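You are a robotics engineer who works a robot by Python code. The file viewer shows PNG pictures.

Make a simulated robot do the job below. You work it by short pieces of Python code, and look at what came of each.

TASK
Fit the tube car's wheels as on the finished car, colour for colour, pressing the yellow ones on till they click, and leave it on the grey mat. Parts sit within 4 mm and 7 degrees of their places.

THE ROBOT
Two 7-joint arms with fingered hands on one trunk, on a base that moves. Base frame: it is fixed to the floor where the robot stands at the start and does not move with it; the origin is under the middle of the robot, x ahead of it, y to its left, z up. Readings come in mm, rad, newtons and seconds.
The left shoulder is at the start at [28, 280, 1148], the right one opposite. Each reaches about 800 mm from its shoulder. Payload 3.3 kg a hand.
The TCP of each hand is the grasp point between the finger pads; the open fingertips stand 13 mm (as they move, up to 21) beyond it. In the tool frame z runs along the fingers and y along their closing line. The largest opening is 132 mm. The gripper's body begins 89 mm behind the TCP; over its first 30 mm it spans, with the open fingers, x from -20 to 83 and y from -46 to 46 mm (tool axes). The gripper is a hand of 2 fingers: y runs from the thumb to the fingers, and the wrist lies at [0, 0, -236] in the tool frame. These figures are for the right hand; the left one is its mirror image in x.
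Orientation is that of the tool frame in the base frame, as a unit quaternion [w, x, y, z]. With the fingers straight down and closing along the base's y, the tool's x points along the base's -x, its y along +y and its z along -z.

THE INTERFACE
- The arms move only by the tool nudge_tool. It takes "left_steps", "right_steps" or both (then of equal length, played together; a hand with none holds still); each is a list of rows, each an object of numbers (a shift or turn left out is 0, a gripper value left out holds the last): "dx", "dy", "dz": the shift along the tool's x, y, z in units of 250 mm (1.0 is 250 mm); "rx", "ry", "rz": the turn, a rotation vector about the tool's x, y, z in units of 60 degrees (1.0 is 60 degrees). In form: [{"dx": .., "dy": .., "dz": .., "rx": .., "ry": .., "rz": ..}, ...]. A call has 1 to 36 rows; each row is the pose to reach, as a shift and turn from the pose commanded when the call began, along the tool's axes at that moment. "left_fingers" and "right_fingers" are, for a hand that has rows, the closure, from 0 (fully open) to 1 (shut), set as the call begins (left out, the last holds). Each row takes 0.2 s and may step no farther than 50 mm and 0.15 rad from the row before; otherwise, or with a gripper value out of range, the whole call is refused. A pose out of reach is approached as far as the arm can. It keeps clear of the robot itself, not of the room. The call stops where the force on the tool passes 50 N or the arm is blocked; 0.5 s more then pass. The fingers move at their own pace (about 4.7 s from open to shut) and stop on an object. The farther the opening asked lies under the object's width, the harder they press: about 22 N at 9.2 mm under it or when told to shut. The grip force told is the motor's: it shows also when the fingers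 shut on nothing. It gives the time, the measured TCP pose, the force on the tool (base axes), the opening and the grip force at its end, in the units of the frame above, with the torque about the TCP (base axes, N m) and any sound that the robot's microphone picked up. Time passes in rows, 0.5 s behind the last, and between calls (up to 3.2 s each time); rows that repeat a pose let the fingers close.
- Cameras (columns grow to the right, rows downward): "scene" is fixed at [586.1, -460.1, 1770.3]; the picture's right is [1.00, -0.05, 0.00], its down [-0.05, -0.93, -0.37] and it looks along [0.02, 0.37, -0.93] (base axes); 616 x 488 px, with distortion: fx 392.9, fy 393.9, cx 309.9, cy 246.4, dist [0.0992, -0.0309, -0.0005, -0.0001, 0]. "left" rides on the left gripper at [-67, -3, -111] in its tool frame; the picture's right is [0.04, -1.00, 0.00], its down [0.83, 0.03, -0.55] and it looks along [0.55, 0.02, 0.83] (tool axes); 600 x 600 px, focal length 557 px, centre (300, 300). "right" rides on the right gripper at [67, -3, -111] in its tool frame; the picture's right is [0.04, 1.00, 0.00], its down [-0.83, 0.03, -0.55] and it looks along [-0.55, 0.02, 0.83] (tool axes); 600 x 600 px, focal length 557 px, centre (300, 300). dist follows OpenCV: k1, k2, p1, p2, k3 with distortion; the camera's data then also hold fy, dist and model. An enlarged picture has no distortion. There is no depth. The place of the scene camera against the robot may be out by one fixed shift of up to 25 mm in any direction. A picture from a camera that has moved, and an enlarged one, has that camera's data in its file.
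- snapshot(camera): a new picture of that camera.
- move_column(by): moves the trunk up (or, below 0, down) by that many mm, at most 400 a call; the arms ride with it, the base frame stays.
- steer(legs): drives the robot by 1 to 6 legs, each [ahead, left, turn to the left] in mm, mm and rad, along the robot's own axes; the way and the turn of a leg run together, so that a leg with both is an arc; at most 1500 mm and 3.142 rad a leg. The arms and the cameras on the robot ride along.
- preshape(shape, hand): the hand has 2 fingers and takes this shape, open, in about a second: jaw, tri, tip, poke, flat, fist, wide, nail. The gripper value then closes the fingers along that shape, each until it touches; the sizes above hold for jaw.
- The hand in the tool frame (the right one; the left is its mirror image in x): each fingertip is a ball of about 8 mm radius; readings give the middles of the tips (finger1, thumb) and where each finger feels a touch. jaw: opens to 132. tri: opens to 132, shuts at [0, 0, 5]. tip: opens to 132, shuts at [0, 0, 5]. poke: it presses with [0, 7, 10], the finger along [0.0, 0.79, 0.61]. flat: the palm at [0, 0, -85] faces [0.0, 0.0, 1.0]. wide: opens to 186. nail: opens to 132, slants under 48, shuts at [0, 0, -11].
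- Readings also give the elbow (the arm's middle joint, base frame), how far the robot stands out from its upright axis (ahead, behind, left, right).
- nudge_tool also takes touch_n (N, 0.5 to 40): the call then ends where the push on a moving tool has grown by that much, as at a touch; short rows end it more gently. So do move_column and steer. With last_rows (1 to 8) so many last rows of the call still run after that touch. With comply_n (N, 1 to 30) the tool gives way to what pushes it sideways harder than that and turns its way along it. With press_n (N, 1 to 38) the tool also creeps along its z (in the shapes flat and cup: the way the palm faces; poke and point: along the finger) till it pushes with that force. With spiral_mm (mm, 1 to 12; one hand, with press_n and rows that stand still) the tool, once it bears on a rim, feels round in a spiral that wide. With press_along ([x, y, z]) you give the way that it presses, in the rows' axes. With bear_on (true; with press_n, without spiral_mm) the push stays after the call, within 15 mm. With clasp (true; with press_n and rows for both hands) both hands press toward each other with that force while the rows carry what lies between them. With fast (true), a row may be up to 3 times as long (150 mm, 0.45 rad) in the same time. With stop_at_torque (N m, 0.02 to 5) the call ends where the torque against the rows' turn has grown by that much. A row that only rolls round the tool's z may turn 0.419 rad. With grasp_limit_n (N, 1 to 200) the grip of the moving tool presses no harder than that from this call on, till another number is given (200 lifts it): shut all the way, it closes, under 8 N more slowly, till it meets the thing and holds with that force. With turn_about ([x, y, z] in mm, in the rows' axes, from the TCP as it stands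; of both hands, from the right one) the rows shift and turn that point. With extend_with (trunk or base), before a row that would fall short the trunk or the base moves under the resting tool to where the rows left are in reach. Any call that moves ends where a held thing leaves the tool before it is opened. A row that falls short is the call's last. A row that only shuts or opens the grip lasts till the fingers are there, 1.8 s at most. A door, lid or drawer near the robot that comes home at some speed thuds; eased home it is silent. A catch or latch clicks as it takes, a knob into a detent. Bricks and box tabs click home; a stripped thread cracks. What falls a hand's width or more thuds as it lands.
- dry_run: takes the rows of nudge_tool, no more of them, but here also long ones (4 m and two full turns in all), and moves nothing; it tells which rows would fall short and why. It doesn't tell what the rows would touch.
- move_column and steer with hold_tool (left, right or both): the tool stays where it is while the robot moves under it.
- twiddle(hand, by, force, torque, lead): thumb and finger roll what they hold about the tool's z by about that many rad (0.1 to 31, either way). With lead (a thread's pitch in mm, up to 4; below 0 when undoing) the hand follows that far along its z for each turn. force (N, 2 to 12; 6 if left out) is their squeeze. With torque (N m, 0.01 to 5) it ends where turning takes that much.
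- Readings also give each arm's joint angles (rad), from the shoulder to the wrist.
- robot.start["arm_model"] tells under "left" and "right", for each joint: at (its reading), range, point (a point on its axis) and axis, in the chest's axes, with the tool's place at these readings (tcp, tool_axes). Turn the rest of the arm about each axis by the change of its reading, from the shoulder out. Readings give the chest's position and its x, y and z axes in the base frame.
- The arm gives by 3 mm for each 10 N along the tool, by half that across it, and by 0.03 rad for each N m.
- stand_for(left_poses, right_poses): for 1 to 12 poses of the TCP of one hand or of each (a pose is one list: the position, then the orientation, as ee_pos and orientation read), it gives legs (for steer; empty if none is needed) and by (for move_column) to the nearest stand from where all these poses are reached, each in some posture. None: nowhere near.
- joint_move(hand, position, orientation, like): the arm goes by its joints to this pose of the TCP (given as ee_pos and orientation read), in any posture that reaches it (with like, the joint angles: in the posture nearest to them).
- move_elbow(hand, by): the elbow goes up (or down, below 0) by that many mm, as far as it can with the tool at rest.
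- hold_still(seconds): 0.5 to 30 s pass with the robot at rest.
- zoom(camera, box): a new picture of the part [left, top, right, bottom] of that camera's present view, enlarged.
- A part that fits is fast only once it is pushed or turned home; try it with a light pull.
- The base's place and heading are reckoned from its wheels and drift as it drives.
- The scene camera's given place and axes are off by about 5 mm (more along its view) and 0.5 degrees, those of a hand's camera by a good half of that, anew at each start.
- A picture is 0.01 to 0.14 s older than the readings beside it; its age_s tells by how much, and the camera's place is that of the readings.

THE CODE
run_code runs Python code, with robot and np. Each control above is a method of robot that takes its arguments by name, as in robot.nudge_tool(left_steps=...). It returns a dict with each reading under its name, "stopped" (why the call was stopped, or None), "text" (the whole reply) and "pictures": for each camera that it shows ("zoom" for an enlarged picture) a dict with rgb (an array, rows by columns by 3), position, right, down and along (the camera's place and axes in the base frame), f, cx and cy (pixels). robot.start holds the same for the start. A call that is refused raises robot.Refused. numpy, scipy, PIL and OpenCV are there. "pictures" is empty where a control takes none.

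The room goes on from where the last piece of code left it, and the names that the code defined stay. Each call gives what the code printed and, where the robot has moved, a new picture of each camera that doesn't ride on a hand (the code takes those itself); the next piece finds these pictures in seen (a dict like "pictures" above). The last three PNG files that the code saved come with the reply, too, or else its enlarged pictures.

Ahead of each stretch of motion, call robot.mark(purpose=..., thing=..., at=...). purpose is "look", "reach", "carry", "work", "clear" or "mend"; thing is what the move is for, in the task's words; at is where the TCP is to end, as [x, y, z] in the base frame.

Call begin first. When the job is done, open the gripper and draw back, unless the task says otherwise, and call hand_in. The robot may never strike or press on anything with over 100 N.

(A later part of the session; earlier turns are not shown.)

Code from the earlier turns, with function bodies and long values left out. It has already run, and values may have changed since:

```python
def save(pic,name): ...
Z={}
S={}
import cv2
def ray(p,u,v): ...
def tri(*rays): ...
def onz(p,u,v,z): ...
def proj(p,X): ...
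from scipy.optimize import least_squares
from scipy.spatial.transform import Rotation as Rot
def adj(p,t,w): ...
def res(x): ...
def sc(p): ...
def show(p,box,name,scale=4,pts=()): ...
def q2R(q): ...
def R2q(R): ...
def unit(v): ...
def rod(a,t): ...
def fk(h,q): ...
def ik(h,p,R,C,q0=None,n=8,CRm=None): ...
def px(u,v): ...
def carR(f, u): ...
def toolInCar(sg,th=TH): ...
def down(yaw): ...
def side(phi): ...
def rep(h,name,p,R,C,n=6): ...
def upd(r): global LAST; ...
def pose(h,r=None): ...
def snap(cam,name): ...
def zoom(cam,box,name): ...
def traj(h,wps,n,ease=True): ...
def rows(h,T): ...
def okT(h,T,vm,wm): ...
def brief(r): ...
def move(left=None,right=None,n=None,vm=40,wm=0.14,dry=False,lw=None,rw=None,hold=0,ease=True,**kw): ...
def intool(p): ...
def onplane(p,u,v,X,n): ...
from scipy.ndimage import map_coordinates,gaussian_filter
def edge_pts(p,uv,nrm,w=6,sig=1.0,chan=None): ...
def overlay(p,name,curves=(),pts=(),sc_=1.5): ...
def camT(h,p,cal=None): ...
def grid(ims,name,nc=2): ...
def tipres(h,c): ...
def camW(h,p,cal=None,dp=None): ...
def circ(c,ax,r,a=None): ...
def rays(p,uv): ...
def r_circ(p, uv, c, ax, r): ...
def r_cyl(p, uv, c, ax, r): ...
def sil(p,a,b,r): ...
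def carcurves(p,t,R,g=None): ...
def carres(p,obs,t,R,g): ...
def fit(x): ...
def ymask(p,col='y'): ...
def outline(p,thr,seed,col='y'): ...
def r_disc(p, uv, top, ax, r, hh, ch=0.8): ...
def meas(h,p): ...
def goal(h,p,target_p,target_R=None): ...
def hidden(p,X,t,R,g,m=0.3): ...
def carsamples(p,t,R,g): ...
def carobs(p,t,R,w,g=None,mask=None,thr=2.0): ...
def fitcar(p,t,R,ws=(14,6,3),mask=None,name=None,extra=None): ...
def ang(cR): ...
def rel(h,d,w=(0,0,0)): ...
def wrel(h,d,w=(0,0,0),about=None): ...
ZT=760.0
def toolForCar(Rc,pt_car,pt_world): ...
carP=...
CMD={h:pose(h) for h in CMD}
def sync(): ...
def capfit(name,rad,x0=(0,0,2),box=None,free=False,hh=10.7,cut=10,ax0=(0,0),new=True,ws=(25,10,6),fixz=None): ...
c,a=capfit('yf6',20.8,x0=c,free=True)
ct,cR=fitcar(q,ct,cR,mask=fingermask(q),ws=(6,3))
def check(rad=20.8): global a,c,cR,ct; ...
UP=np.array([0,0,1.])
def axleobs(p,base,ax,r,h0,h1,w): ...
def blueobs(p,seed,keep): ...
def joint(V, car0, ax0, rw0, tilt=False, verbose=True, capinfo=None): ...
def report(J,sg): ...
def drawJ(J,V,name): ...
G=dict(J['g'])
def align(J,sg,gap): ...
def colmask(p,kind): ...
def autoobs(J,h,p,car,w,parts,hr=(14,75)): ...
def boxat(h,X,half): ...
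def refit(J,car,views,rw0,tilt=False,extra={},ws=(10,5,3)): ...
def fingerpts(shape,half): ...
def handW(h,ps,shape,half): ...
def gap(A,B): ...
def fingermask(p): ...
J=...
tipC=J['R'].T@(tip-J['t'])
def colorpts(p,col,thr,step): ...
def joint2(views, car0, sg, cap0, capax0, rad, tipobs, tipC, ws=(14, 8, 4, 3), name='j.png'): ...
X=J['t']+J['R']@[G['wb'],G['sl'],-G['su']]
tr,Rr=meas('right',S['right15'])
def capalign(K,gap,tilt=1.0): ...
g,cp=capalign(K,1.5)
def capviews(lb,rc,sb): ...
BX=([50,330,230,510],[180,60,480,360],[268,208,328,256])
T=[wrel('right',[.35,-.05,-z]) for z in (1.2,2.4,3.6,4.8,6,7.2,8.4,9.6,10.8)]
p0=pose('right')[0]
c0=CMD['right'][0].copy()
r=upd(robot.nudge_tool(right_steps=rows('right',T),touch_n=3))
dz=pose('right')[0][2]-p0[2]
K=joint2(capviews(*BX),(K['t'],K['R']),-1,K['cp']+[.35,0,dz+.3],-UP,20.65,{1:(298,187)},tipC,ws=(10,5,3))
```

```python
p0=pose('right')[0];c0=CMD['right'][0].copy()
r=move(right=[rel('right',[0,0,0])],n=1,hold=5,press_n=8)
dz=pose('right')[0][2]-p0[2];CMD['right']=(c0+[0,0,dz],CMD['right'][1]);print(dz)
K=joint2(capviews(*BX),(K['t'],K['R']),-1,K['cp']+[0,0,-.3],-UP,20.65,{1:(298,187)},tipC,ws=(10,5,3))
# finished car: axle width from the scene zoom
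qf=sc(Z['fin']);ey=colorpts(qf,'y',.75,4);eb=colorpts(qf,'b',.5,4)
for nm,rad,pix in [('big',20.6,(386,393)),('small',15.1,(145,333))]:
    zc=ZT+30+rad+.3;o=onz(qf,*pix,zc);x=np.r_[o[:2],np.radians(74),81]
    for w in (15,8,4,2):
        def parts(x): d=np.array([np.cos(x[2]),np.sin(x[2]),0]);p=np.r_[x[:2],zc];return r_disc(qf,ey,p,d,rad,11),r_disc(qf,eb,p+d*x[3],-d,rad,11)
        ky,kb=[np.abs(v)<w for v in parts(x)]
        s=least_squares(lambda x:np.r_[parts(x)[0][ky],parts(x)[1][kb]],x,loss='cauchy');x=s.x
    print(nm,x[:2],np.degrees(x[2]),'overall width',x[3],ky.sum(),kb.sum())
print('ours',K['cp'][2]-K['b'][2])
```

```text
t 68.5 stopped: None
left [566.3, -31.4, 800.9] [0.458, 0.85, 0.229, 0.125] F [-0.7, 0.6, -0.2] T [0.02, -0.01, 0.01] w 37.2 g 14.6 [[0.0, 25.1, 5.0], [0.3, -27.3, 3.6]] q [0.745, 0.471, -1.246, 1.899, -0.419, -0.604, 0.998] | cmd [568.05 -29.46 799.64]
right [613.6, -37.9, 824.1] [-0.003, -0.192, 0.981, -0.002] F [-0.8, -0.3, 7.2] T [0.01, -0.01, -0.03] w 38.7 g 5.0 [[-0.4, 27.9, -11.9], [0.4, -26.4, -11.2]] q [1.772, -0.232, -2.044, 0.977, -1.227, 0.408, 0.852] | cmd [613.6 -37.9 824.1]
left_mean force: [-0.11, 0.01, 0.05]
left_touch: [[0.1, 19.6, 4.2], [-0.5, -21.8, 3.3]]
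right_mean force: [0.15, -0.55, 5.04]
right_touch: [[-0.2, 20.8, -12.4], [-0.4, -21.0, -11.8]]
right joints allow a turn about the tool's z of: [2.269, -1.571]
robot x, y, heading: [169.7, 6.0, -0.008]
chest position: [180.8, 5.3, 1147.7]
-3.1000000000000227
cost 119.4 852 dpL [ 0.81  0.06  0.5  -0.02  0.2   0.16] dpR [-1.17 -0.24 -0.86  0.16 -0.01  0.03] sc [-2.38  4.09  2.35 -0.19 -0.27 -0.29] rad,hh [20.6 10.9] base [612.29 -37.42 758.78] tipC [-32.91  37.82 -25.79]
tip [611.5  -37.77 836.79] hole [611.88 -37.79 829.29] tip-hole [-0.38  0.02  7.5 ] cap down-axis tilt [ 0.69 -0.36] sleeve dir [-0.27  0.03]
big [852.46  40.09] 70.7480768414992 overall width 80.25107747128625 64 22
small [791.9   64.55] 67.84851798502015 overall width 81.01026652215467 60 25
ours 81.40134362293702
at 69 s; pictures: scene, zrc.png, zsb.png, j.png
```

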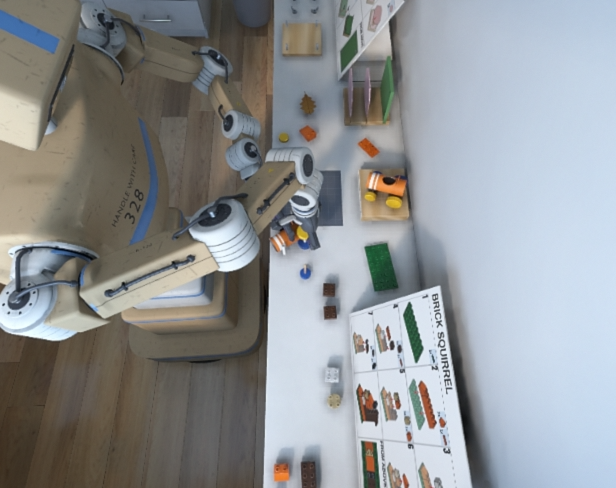

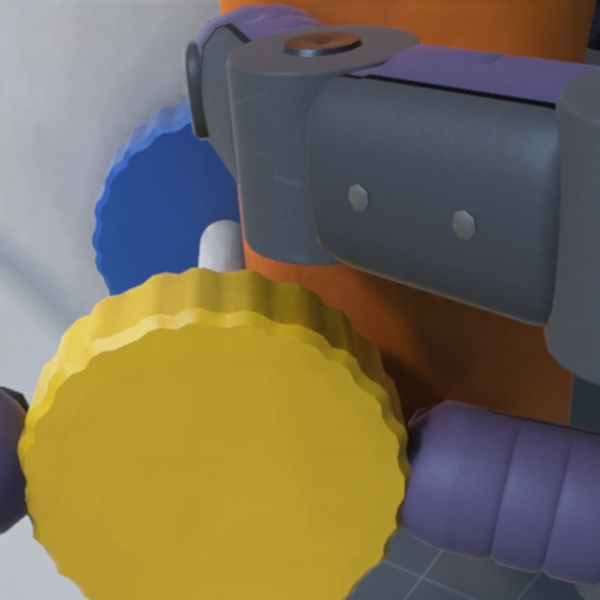

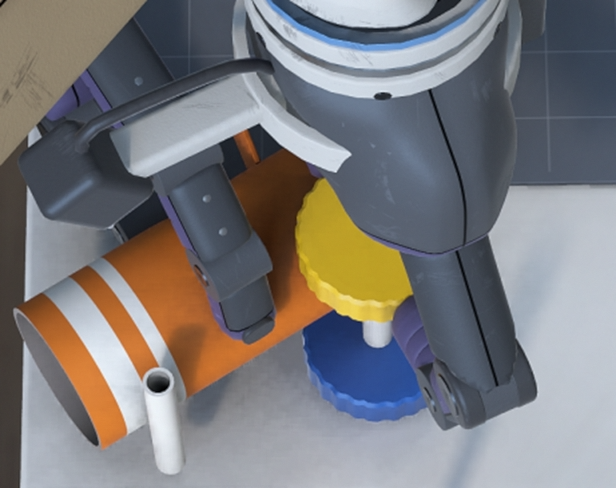

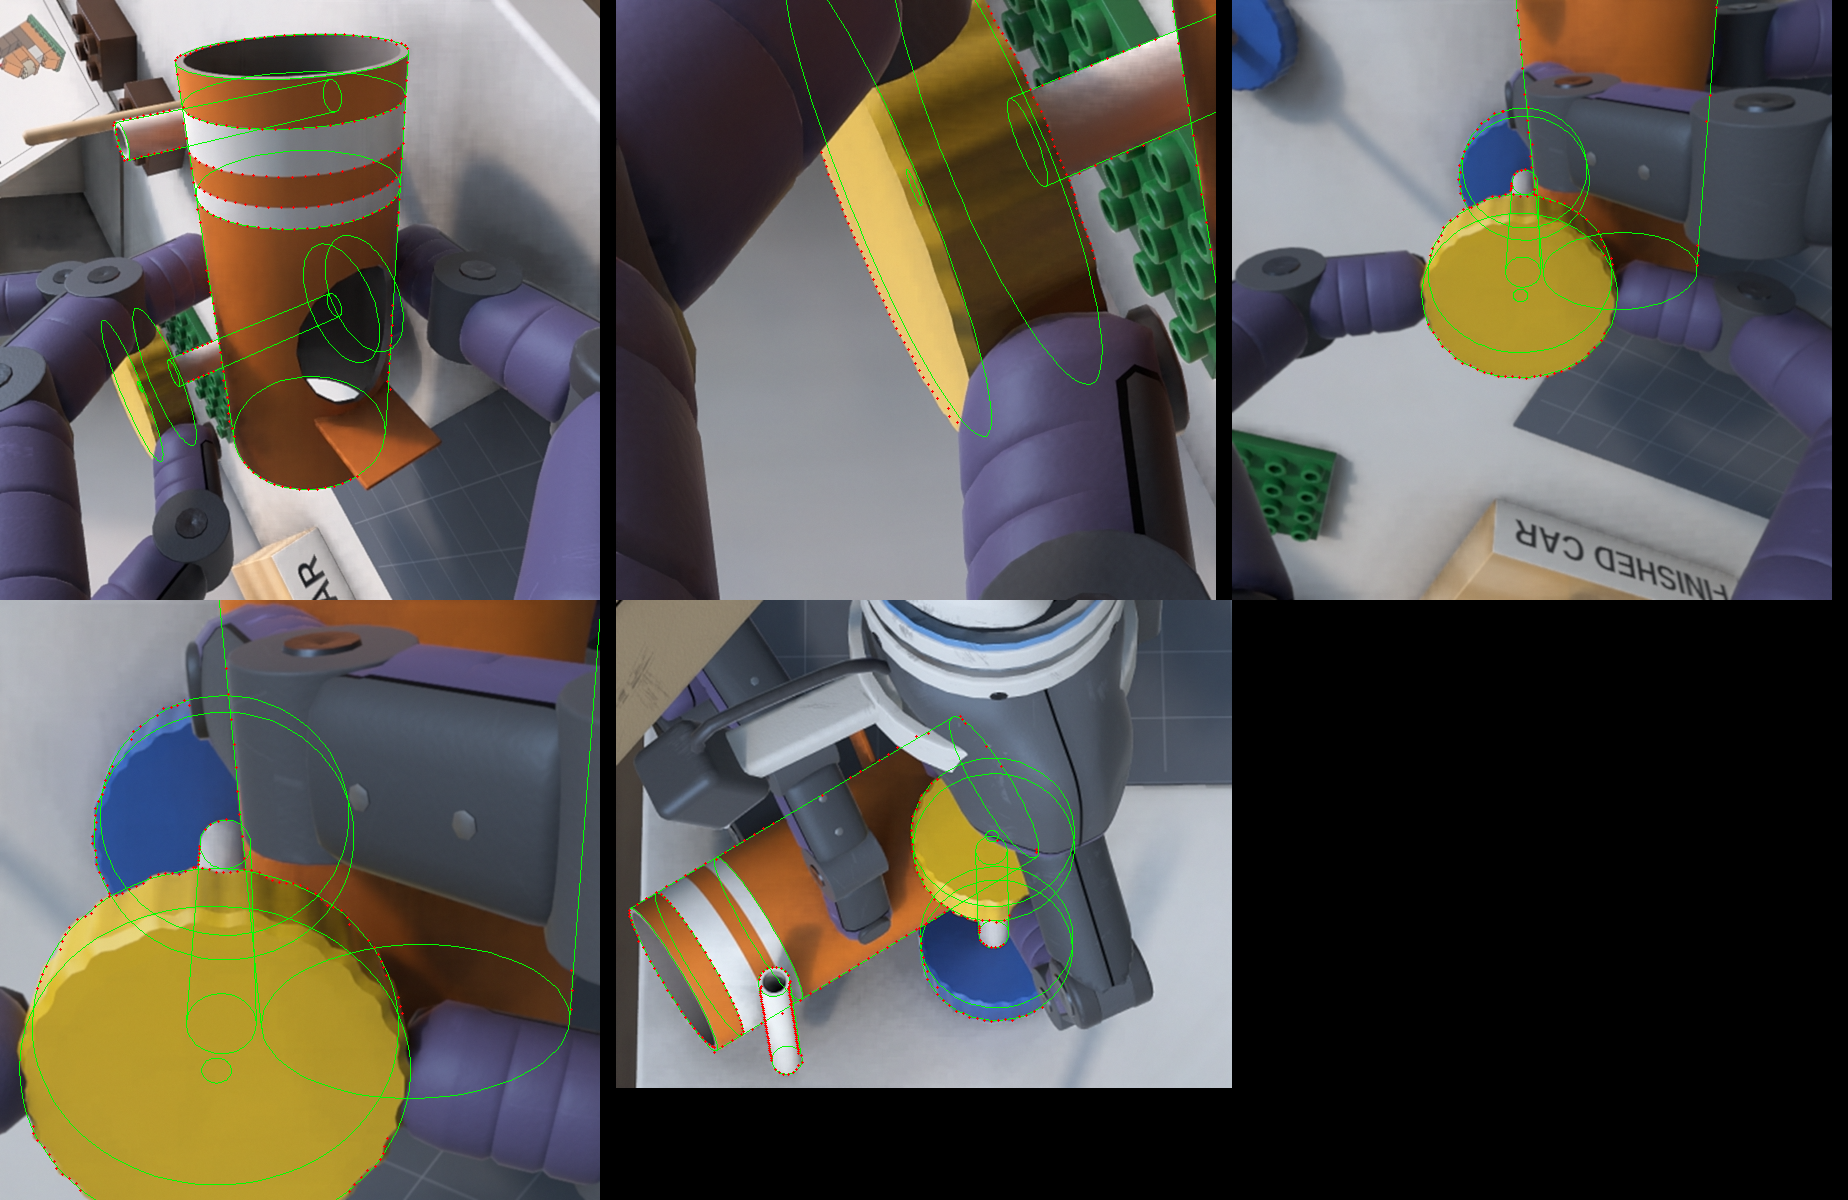

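```python
r=move(right=[wrel('right',[0,0,5.8])],n=3,hold=3)
K2=joint2(capviews(*BX),(K['t'],K['R']),-1,K['cp']+[0,0,2],-UP,20.65,{},tipC,ws=(12,6,3))
print('width',K2['cp'][2]-K2['b'][2],'cap rose',K2['cp'][2]-K['cp'][2],'blue rose',K2['b'][2]-K['b'][2])
```

```text
t 69.8 stopped: None
left [566.4, -31.3, 801.0] [0.458, 0.85, 0.229, 0.125] F [-0.4, 0.0, -0.6] T [-0.01, 0.03, -0.02] w 37.2 g 15.3 [[0.0, 25.1, 5.0], [0.3, -27.3, 3.6]] q [0.745, 0.471, -1.246, 1.901, -0.419, -0.606, 0.998] | cmd [568.05 -29.46 799.64]
right [612.4, -36.7, 826.7] [-0.003, -0.192, 0.981, -0.002] F [-0.6, -0.1, -0.8] T [0.01, 0.01, 0.04] w 38.0 g 4.9 [[-0.4, 26.6, -11.3], [0.4, -26.4, -11.2]] q [1.777, -0.236, -2.04, 0.976, -1.232, 0.415, 0.85] | cmd [612.66 -35.33 830.37]
left_mean force: [-0.02, -0.21, -0.16]
left_touch: [[0.2, 20.4, 3.9], [-0.6, -22.7, 4.3]]
right_mean force: [-0.1, -0.03, -0.06]
right_touch: [[-1.0, 20.4, -10.6], [0.3, -20.3, -12.4]]
right joints allow a turn about the tool's z of: [2.269, -1.571]
robot x, y, heading: [169.7, 6.0, -0.008]
chest position: [181.5, 4.6, 1147.3]
cost 120.0 791 dpL [0.25 0.06 0.44 0.03 0.19 0.17] dpR [-0.25 -0.26 -0.75  0.15  0.11  0.03] sc [-4.05  4.91  1.97 -0.23 -0.34 -0.27] rad,hh [20.55 10.74] base [610.81 -37.47 759.05] tipC [-32.83  38.07 -25.9 ]
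tip [610.97 -37.65 837.2 ] hole [611.11 -37.02 830.71] tip-hole [-0.14 -0.63  6.5 ] cap down-axis tilt [-1.12  1.03] sleeve dir [-0.44  0.01]
width 82.39023361921511 cap rose 1.255579534469348 blue rose 0.2666895381912582
at 70 s; pictures: scene, zrc.png, zsb.png, j.png
```

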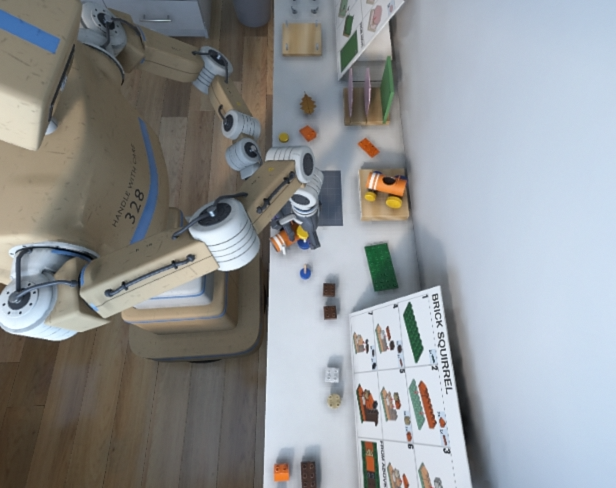

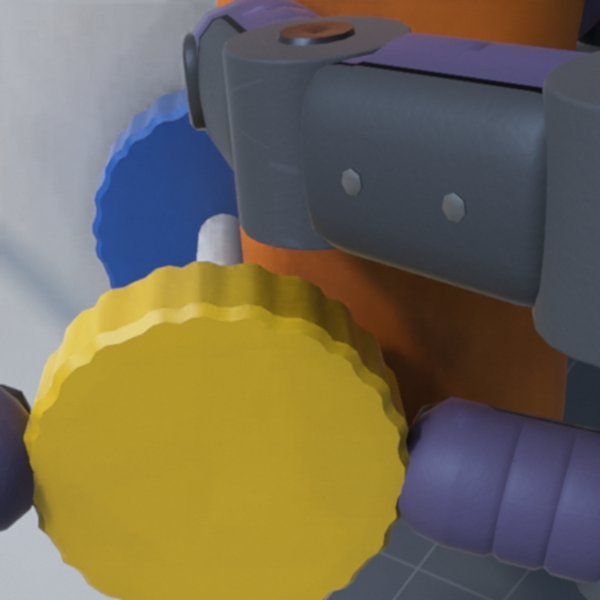

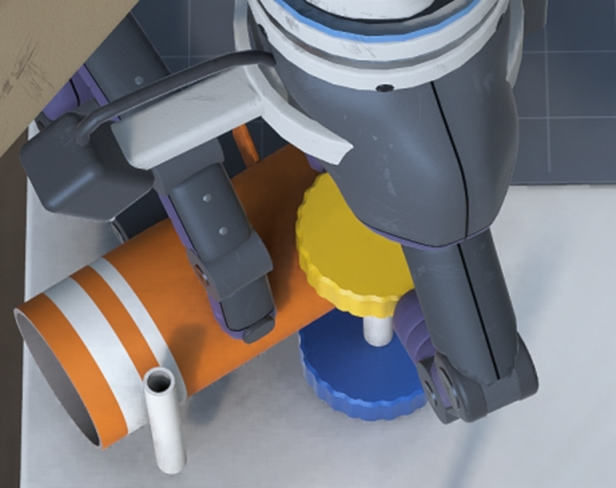

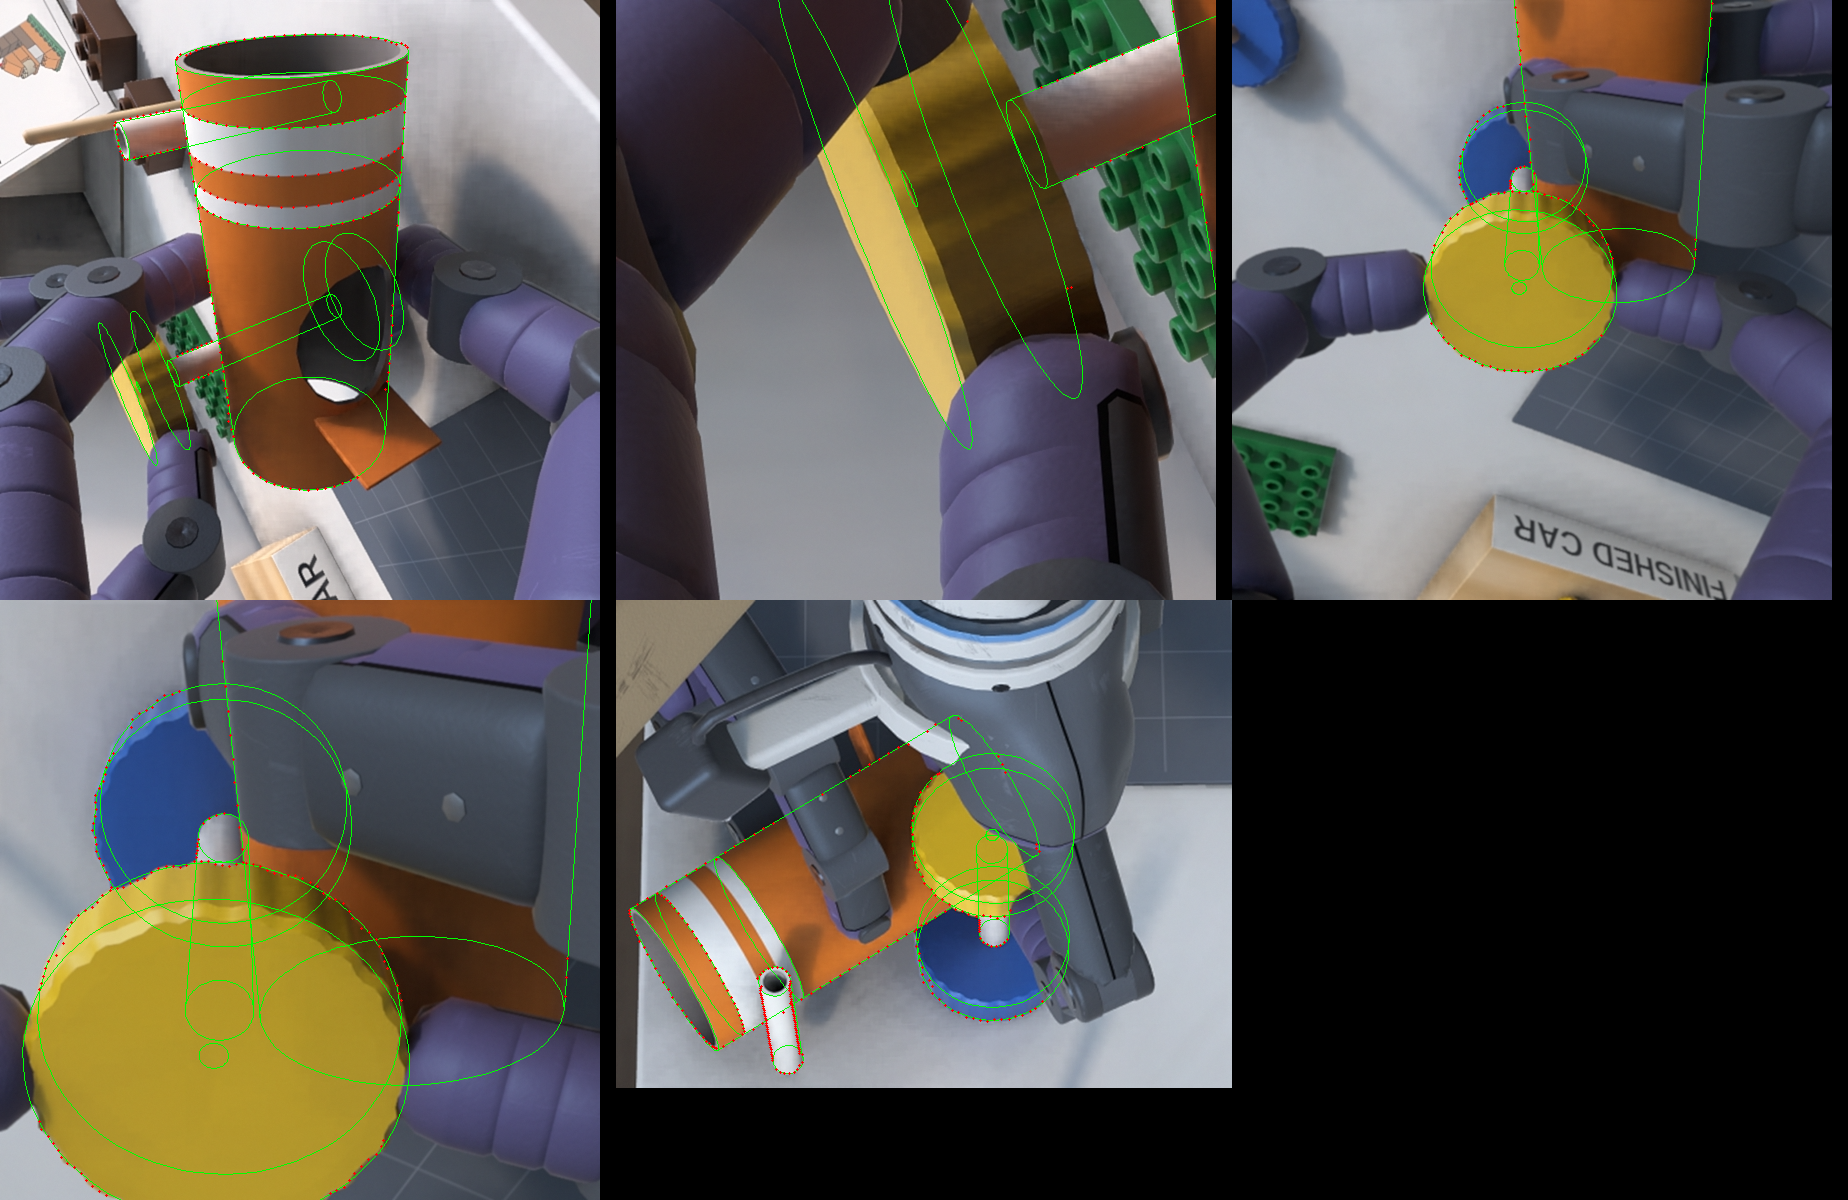

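```python
CMD['right']=(np.array([612.66,-35.33,827.6]),CMD['right'][1]);c0=CMD['right'][0].copy();p0=pose('right')[0]
r=move(right=[wrel('right',[0,0,2.2])],n=3,ease=False,hold=3,touch_n=1.5)
K2=joint2(capviews(*BX),(K['t'],K['R']),-1,K['cp']+[0,0,1.2],-UP,20.65,{},tipC,ws=(20,12,6,3))
print('width',K2['cp'][2]-K2['b'][2],'cap rose',K2['cp'][2]-K['cp'][2],'blue rose',K2['b'][2]-K['b'][2])
```

```text
t 71.7 stopped: stopped in row 6 (right hand): the force on the tool changed by as much as was asked; the commanded pose now lies on the row's line, as far along as the tool got
left [566.6, -31.4, 801.2] [0.458, 0.85, 0.229, 0.125] F [2.0, -0.6, 1.9] T [-0.04, -0.02, 0.0] w 37.2 g 14.9 [[0.0, 25.1, 5.0], [0.3, -27.3, 3.6]] q [0.745, 0.471, -1.246, 1.901, -0.419, -0.604, 0.998] | cmd [568.05 -29.46 799.64]
right [612.2, -36.9, 829.7] [-0.003, -0.192, 0.981, -0.002] F [-0.6, 0.2, -1.9] T [0.01, -0.06, 0.01] w 38.0 g 5.1 [[-0.1, 28.2, -10.9], [0.0, -26.3, -10.2]] q [1.782, -0.232, -2.037, 0.981, -1.236, 0.415, 0.85] | cmd [612.2 -36.9 829.7]
left_mean force: [1.1, 0.54, 1.26]
left_touch: [[1.1, 21.5, 3.8], [-0.7, -22.3, 4.4]]
right_mean force: [-1.1, 0.12, -1.43]
right_touch: [[0.1, 22.2, -10.7], [0.1, -20.1, -11.5]]
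right joints allow a turn about the tool's z of: [2.269, -1.571]
robot x, y, heading: [169.7, 6.0, -0.008]
chest position: [181.5, 4.6, 1147.3]
stopped in row 6 (right hand): the force on the tool changed by as much as was asked; the commanded pose now lies on the row's line, as far along as the tool got
cost 117.9 848 dpL [0.42 0.15 0.64 0.09 0.21 0.15] dpR [-0.53 -0.41 -1.08  0.09  0.01  0.08] sc [-3.52  4.95  2.31 -0.23 -0.29 -0.33] rad,hh [20.58 10.92] base [612.7  -36.79 760.28] tipC [-32.83  38.07 -25.9 ]
tip [610.9  -37.36 838.26] hole [611.46 -37.3  831.08] tip-hole [-0.56 -0.06  7.17] cap down-axis tilt [ 1.3  -0.14] sleeve dir [-1.15 -0.17]
width 81.72389123807852 cap rose 1.8208031354923833 blue rose 1.498255520350881
at 72 s; pictures: scene, zrc.png, zsb.png, j.png
```

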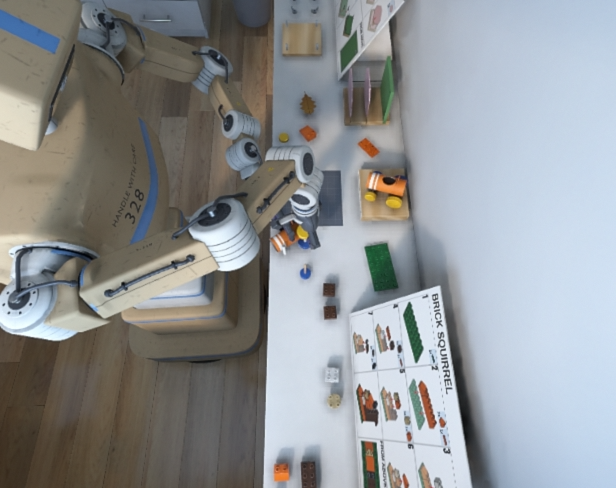

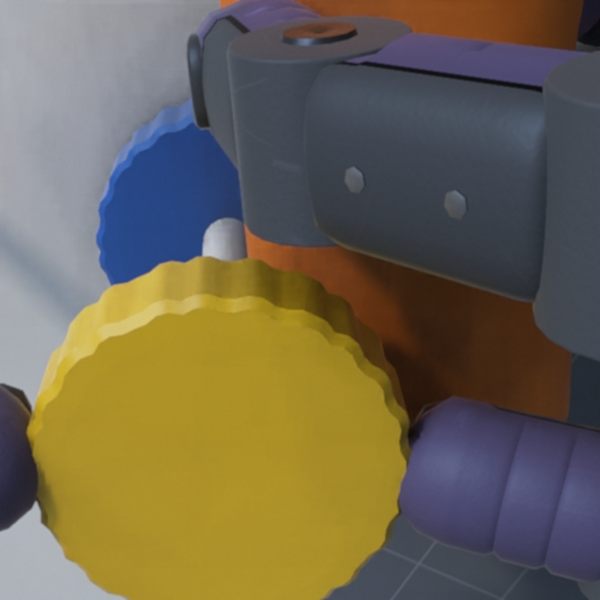

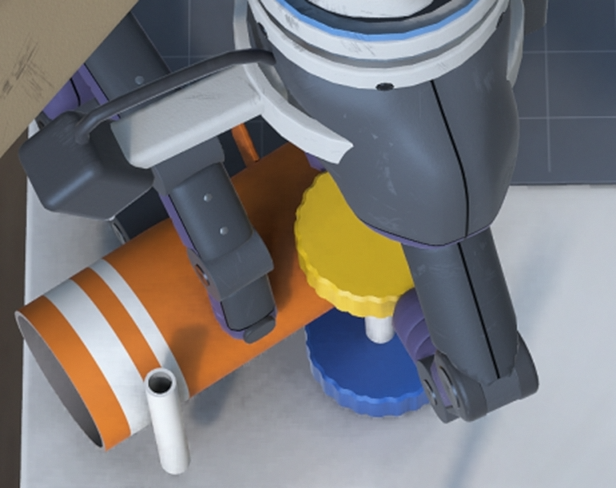

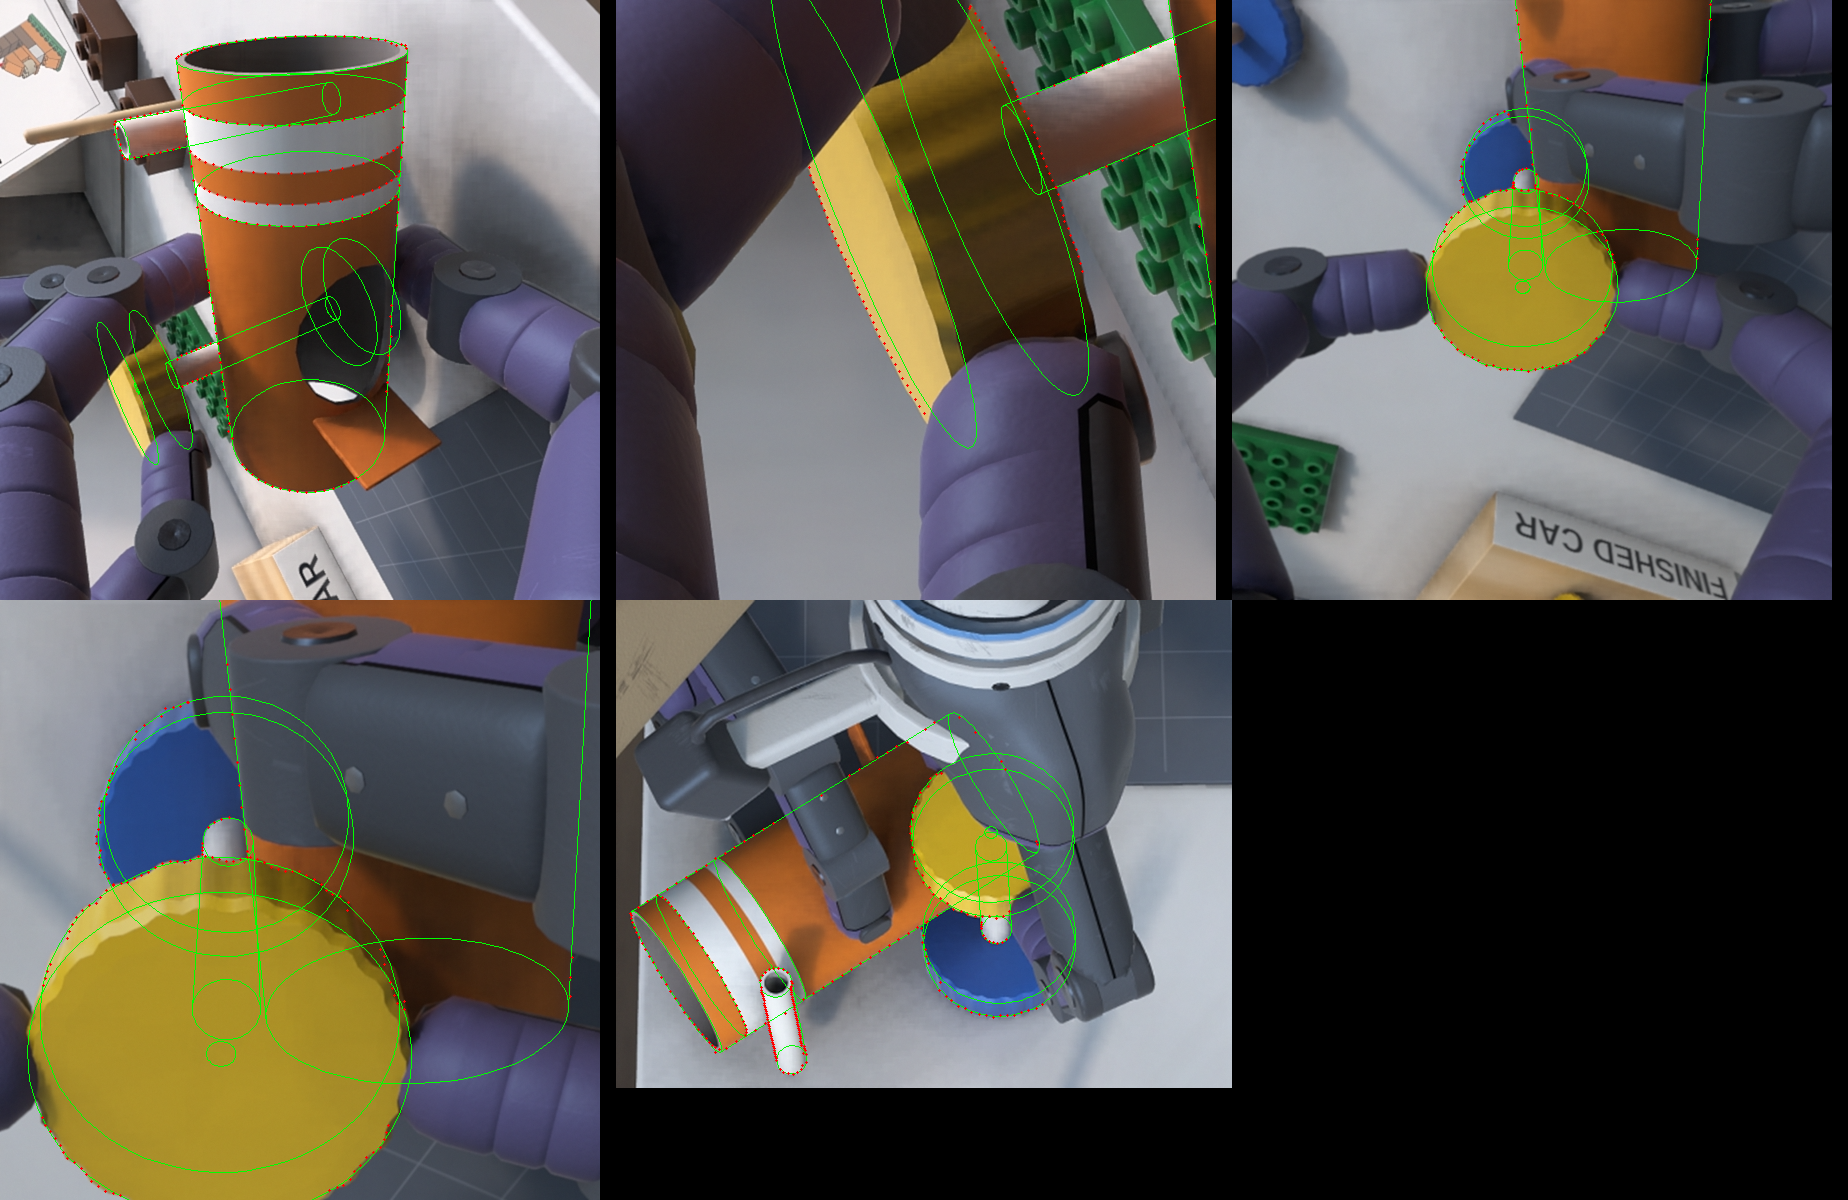

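```python
p=sc(seen['scene']);print('lamp plate',[onz(p,u,v,0).round() for u,v in[(110,240),(135,240),(135,221)]])
CMD['right']=(np.array([612.66,-35.33,829.8]),CMD['right'][1])
check(0)
def carW(ps,front=False):
    P=[carP]+[circ([-33,y,-25.4],[0,1,0],21,np.linspace(0,6.28,16)) for y in(-41,-29,29,41)]
    if front: P+=[circ([33,y,-25.4],[0,1,0],15.5,np.linspace(0,6.28,16)) for y in(-41,-29,29,41)]
    W=(np.concatenate(P)@cR.T+ct)@ps[1].T+ps[0];return np.c_[W,np.zeros(len(W))]
def play(T,dry=False,**kw):
    a_={h+'_steps':rows(h,t) for h,t in T.items()}
    if dry: r=robot.dry_run(**a_);print(r['text']);return r
    r=upd(robot.nudge_tool(**a_,**kw))
    for h in T: CMD[h]=T[h][-1] if not r['stopped'] else pose(h)
    brief(r);return r
YS=np.array([563.5,309,ZT]);DY=340
TR=[CMD['right']]*2+traj('right',[wrel('right',[0,0,35]),(np.array([608,-60,905.]),down(22)),(np.array([YS[0],YS[1]-DY,890.]),down(22))],14)
TL=[CMD['left']]*5+traj('left',[wrel('left',[-3,12,25]),wrel('left',[-35,200,90])],11)
print([round(gap(np.r_[handW('left',l,'jaw',26.5),carW(l)],handW('right',r_,'nail',32)),1) for l,r_ in zip(TL,TR)])
d=play(dict(left=TL,right=TR),dry=True)
```

```text
lamp plate [array([-310.,  337.,    0.]), array([-195.,  331.,    0.]), array([-206.,  432.,    0.])]
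fit: n 222 median res 0.22
car in tool [ 2.73 -0.4   2.89] [ 1.13  0.35 -1.09]
[np.float64(0.6), np.float64(0.6), np.float64(2.2), np.float64(7.2), np.float64(15.1), np.float64(13.0), np.float64(10.3), np.float64(16.4), np.float64(14.9), np.float64(21.8), np.float64(34.3), np.float64(53.4), np.float64(67.6), np.float64(79.8), np.float64(90.7), np.float64(98.2)]
every row is in reach
left fingertips at the last pose, as now bent (base frame): [[540.0, 152.0, 910.0], [526.0, 178.0, 866.0]]
right fingertips at the last pose, as now bent (base frame): [[552.0, -8.0, 900.0], [573.0, -58.0, 900.0]]
at 72 s; pictures: scene, left7.png
```

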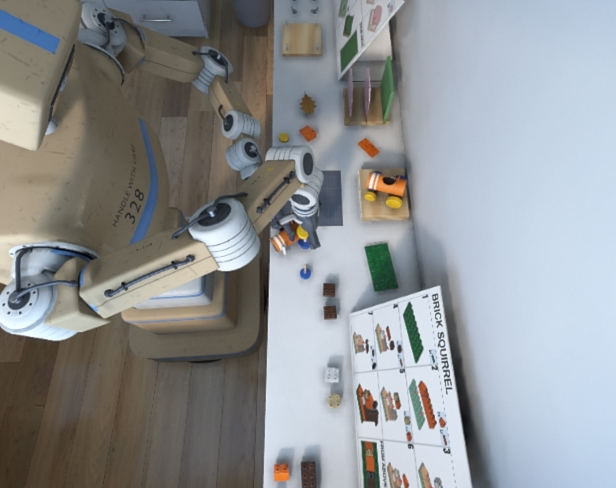

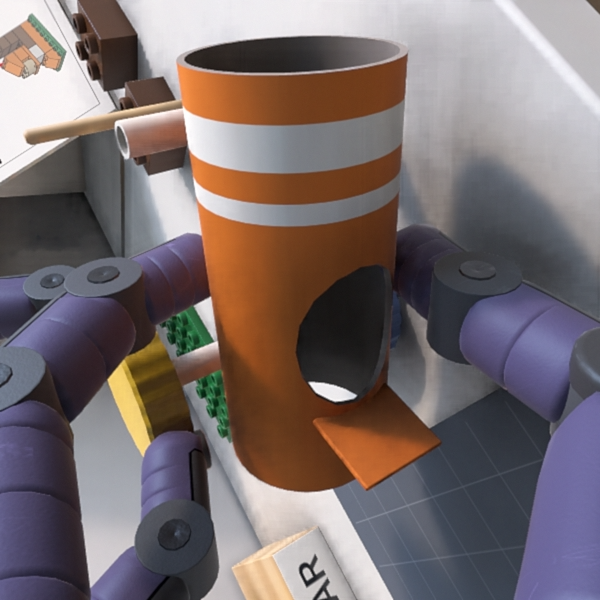

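```python
TR=[CMD['right']]*3+traj('right',[wrel('right',[0,0,35]),(np.array([608,-60,905.]),down(22)),(np.array([YS[0],YS[1]-DY,890.]),down(22))],13)
TL=[CMD['left']]*7+traj('left',[wrel('left',[-3,12,25]),wrel('left',[-35,200,90])],9)
print([round(gap(np.r_[handW('left',l,'jaw',26.5),carW(l)],handW('right',r_,'nail',32))) for l,r_ in zip(TL,TR)])
robot.mark(purpose='clear',thing='big yellow wheel',at=[float(v) for v in TR[-1][0]])
r=play(dict(left=TL,right=TR),right_fingers=1-49/132)
check(0)
def drive(dx,dy):
    keep=dict(CMD);before={h:pose(h) for h in CMD}
    r=upd(robot.steer(legs=[[dx,dy,0]]));d=np.mean([pose(h)[0]-before[h][0] for h in CMD],0);d[2]=0
    for h in CMD: CMD[h]=(keep[h][0]+d,keep[h][1])
    brief(r);return r
if not r['stopped']:
    robot.mark(purpose='reach',thing='small yellow wheel',at=[563.5,309,758])
    r=drive(0,DY);check(0);snap('right','right16')
```

```text
[1, 1, 1, 3, 8, 17, 23, 22, 21, 22, 22, 35, 55, 71, 87, 98]
t 76.0 stopped: None
left [532.4, 167.0, 892.2] [0.458, 0.85, 0.229, 0.125] F [-0.4, -0.9, 0.6] T [0.01, 0.0, -0.03] w 37.2 g 14.9 [[0.0, 25.1, 5.0], [0.3, -27.3, 3.6]] q [0.738, 1.248, -0.979, 2.358, -0.555, -0.19, 1.265] | cmd [533.05 170.54 889.64]
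right [563.8, -33.2, 888.4] [-0.002, -0.192, 0.981, -0.002] F [-0.2, 0.2, -0.6] T [-0.02, -0.04, -0.02] w 49.5 g 0.1 [[-0.1, 31.9, -9.6], [0.1, -33.0, -10.5]] q [1.969, -0.126, -1.927, 1.381, -1.244, 0.422, 1.117] | cmd [563.5 -31.  890. ]
left_touch: [[-0.5, 21.0, 4.1], [-0.5, -21.9, 4.6]]
left joints allow a turn about the tool's z of: [4.189, -1.745]
right joints allow a turn about the tool's z of: [1.92, -2.443]
robot x, y, heading: [169.7, 6.0, -0.008]
chest position: [182.1, 6.2, 1147.2]
fit: n 213 median res 0.21
car in tool [ 2.72 -0.52  2.94] [ 0.28 -0.78 -0.04]
t 86.2 stopped: None
left [535.3, 501.8, 892.0] [0.457, 0.851, 0.227, 0.123] F [-0.4, -0.5, -0.3] T [-0.03, -0.01, 0.02] w 37.2 g 15.0 [[0.0, 25.1, 5.0], [0.3, -27.3, 3.6]] q [0.738, 1.248, -0.979, 2.358, -0.553, -0.188, 1.264] | cmd [535.3  504.24 889.64]
right [565.4, 299.4, 888.6] [-0.001, -0.191, 0.982, -0.003] F [-0.3, 0.2, -0.1] T [0.05, -0.03, 0.0] w 49.5 g 0.1 [[-0.1, 31.9, -9.6], [0.1, -33.0, -10.5]] q [1.969, -0.124, -1.927, 1.381, -1.244, 0.422, 1.117] | cmd [565.75 302.7  890.  ]
left_touch: [[-0.3, 21.1, 3.8], [0.2, -22.3, 4.0]]
robot x, y, heading: [169.2, 336.9, -0.011]
chest position: [182.3, 340.3, 1147.9]
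fit: n 214 median res 0.18
car in tool [ 2.73 -0.57  2.96] [ 0.37 -0.76 -0.01]
at 86 s; pictures: scene, left7.png, right16.png
```

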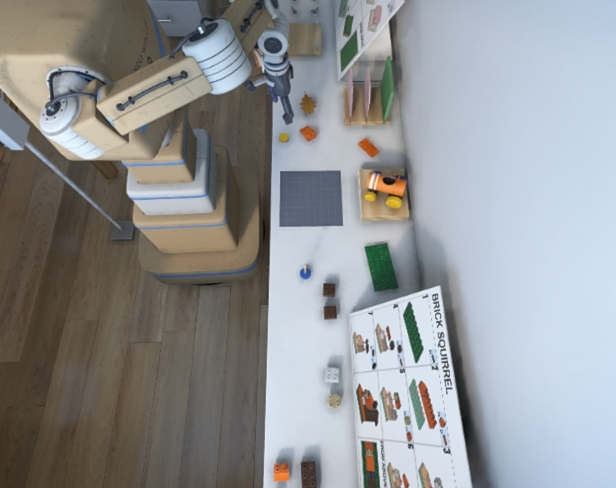

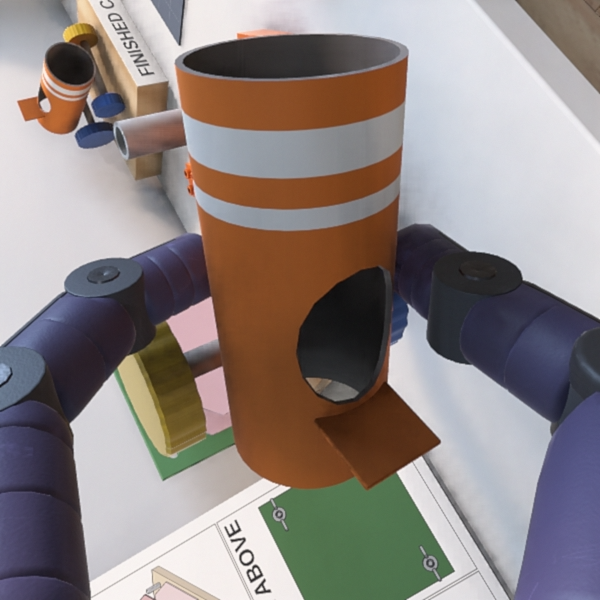

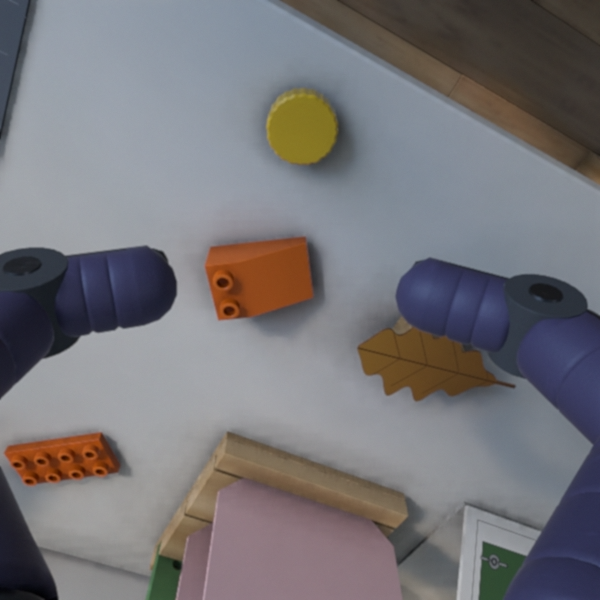

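```python
ZT=759.6
q=camW('right',S['right16']);YS=onz(q,302,129,ZT+11);t,R=q['toolW'];print(YS)
c,a=capfit('ys1',15.1,x0=R.T@(YS-t));Y=t+R@c;o=q['position'];YS=o+(Y-o)*(ZT+11-o[2])/(Y-o)[2];print(Y,YS)
g=goal('right',S['right16'],[YS[0],YS[1]+.2,ZT+4]);g1=(g[0]+[0,0,35],g[1])
d=move(right=[g1,g],dry=True,vm=25)
if 'every row' in d['text']:
    r=move(right=[g1,g],vm=25,rw=40)
    c,a=capfit('ys2',15.1,x0=(0,0,-7),ws=(40,20,10,6))
```

```text
[565.62 303.69 770.6 ]
cap in tool [ -4.05   4.17 121.61   0.     0.  ] 1.2
[567.19 304.46 767.17] [566.27 304.04 770.6 ]
7 every row is in reach
right fingertips at the last pose, as now bent (base frame): [[554.0, 333.0, 773.0], [579.0, 273.0, 774.0]]
t 88.0 stopped: None
left [535.3, 502.1, 892.0] [0.457, 0.851, 0.227, 0.123] F [0.6, 0.6, 0.0] T [0.01, 0.02, -0.04] w 37.2 g 14.5 [[0.0, 25.1, 5.0], [0.3, -27.3, 3.6]] q [0.738, 1.25, -0.979, 2.358, -0.553, -0.188, 1.264] | cmd [535.3  504.24 889.64]
right [564.8, 304.5, 763.7] [-0.002, -0.191, 0.982, -0.003] F [-0.4, 0.0, 0.2] T [-0.02, -0.01, 0.0] w 40.1 g 0.0 [[-0.3, 28.4, -11.0], [-0.1, -28.1, -12.3]] q [1.677, -0.197, -2.079, 1.223, -1.1, 0.23, 1.065] | cmd [566.83 307.17 764.79]
left_touch: [[0.0, 21.0, 4.3], [-0.6, -22.8, 4.1]]
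right joints allow a turn about the tool's z of: [2.094, -1.396]
robot x, y, heading: [169.2, 336.8, -0.011]
chest position: [182.4, 340.6, 1147.9]
cap in tool [-0.95 -0.28 -5.93  0.    0.  ] 1.01
at 88 s; pictures: scene, zys1.png, zys2.png, o2.png
```

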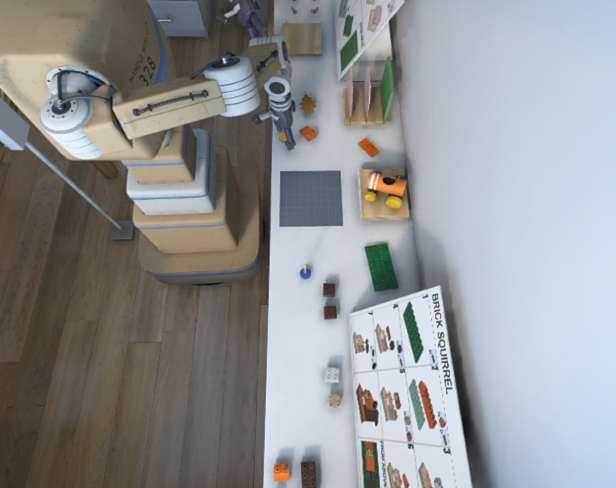

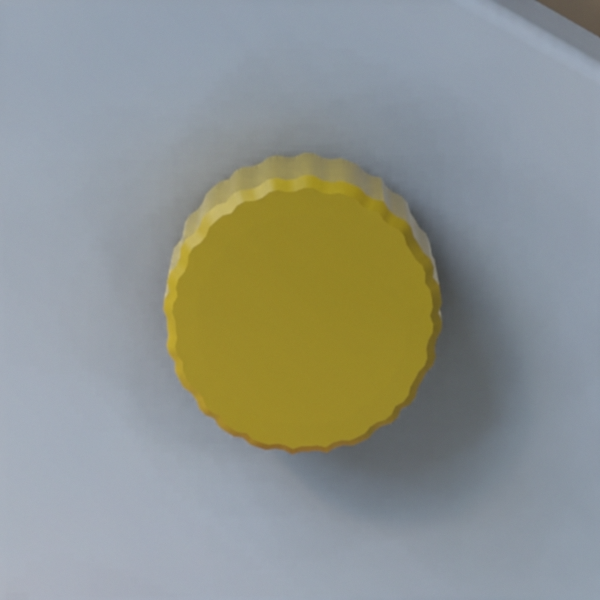

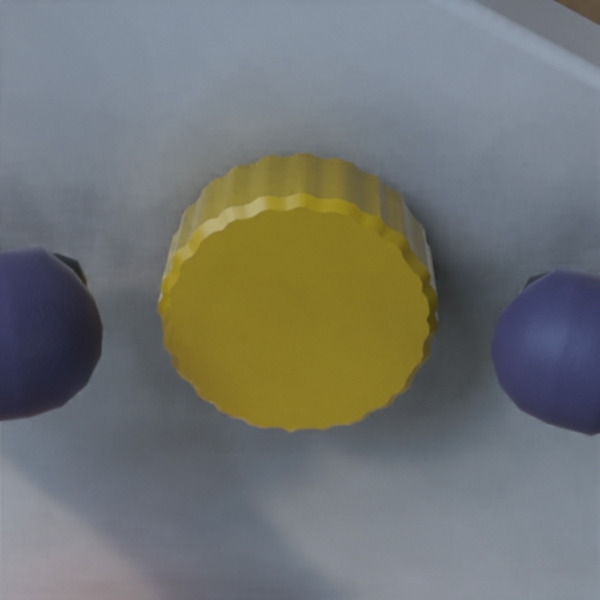

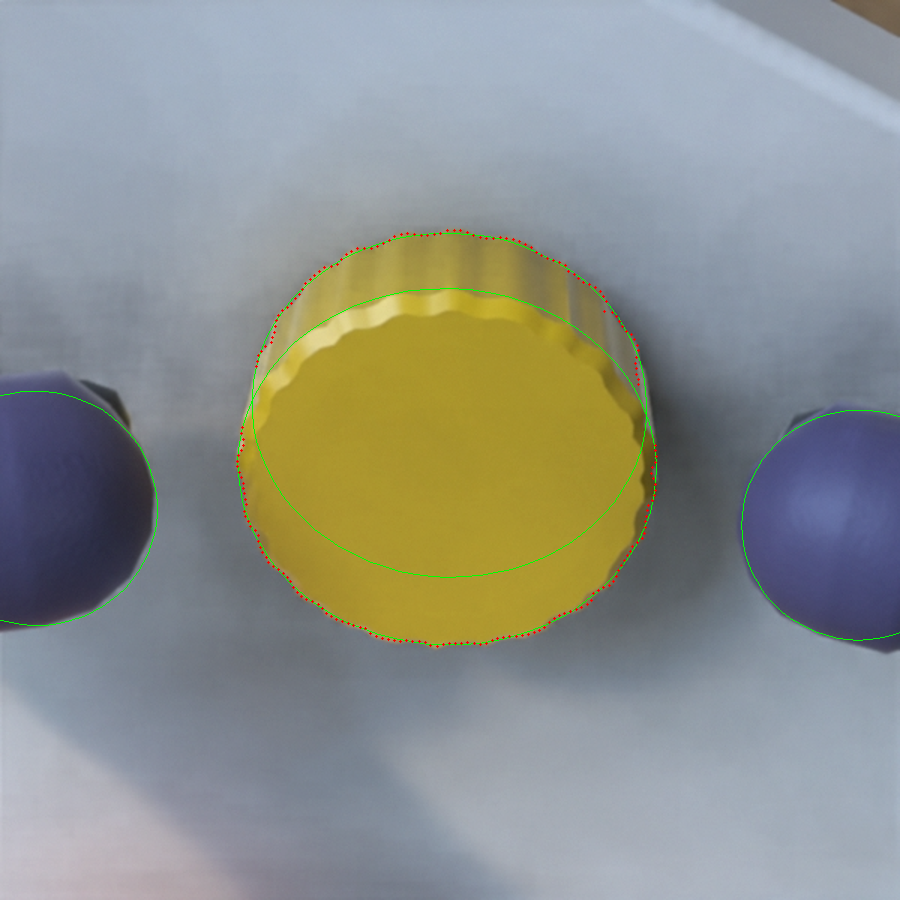

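```python
c0=CMD['right'][0].copy();p0=pose('right')[0]
r=move(right=[rel('right',[-0.3,-0.2,2.5])],n=1,hold=5,press_n=3)
c,a=capfit('ys3',14.95,x0=(0,0,-12.6),fixz=-12.9)
```

```text
t 89.5 stopped: None
left [535.1, 502.1, 892.0] [0.457, 0.851, 0.227, 0.123] F [-0.5, -0.4, 0.7] T [0.02, 0.04, -0.01] w 37.2 g 14.6 [[0.0, 25.1, 5.0], [0.3, -27.3, 3.6]] q [0.737, 1.25, -0.981, 2.358, -0.553, -0.188, 1.264] | cmd [535.3  504.24 889.64]
right [566.2, 303.8, 756.5] [-0.001, -0.191, 0.982, -0.002] F [-0.8, 0.6, 3.3] T [0.03, 0.0, 0.01] w 40.2 g 0.0 [[-0.4, 28.0, -11.8], [-0.1, -28.1, -12.3]] q [1.66, -0.202, -2.089, 1.206, -1.089, 0.223, 1.056] | cmd [566.2 303.8 756.5]
left_mean force: [-0.1, 0.1, -0.1]
left_touch: [[0.0, 20.6, 3.6], [0.4, -21.4, 4.4]]
right_mean force: [-0.03, 0.29, 0.92]
right_touch: [[-0.5, 22.9, -2.6], [0.2, -28.7, -3.6]]
right joints allow a turn about the tool's z of: [2.094, -1.396]
robot x, y, heading: [169.2, 336.8, -0.011]
chest position: [182.0, 340.6, 1148.0]
cap in tool [ -0.45  -0.18 -12.76   0.     0.  ] 1.05
at 90 s; pictures: scene, zys3.png, o2.png
```

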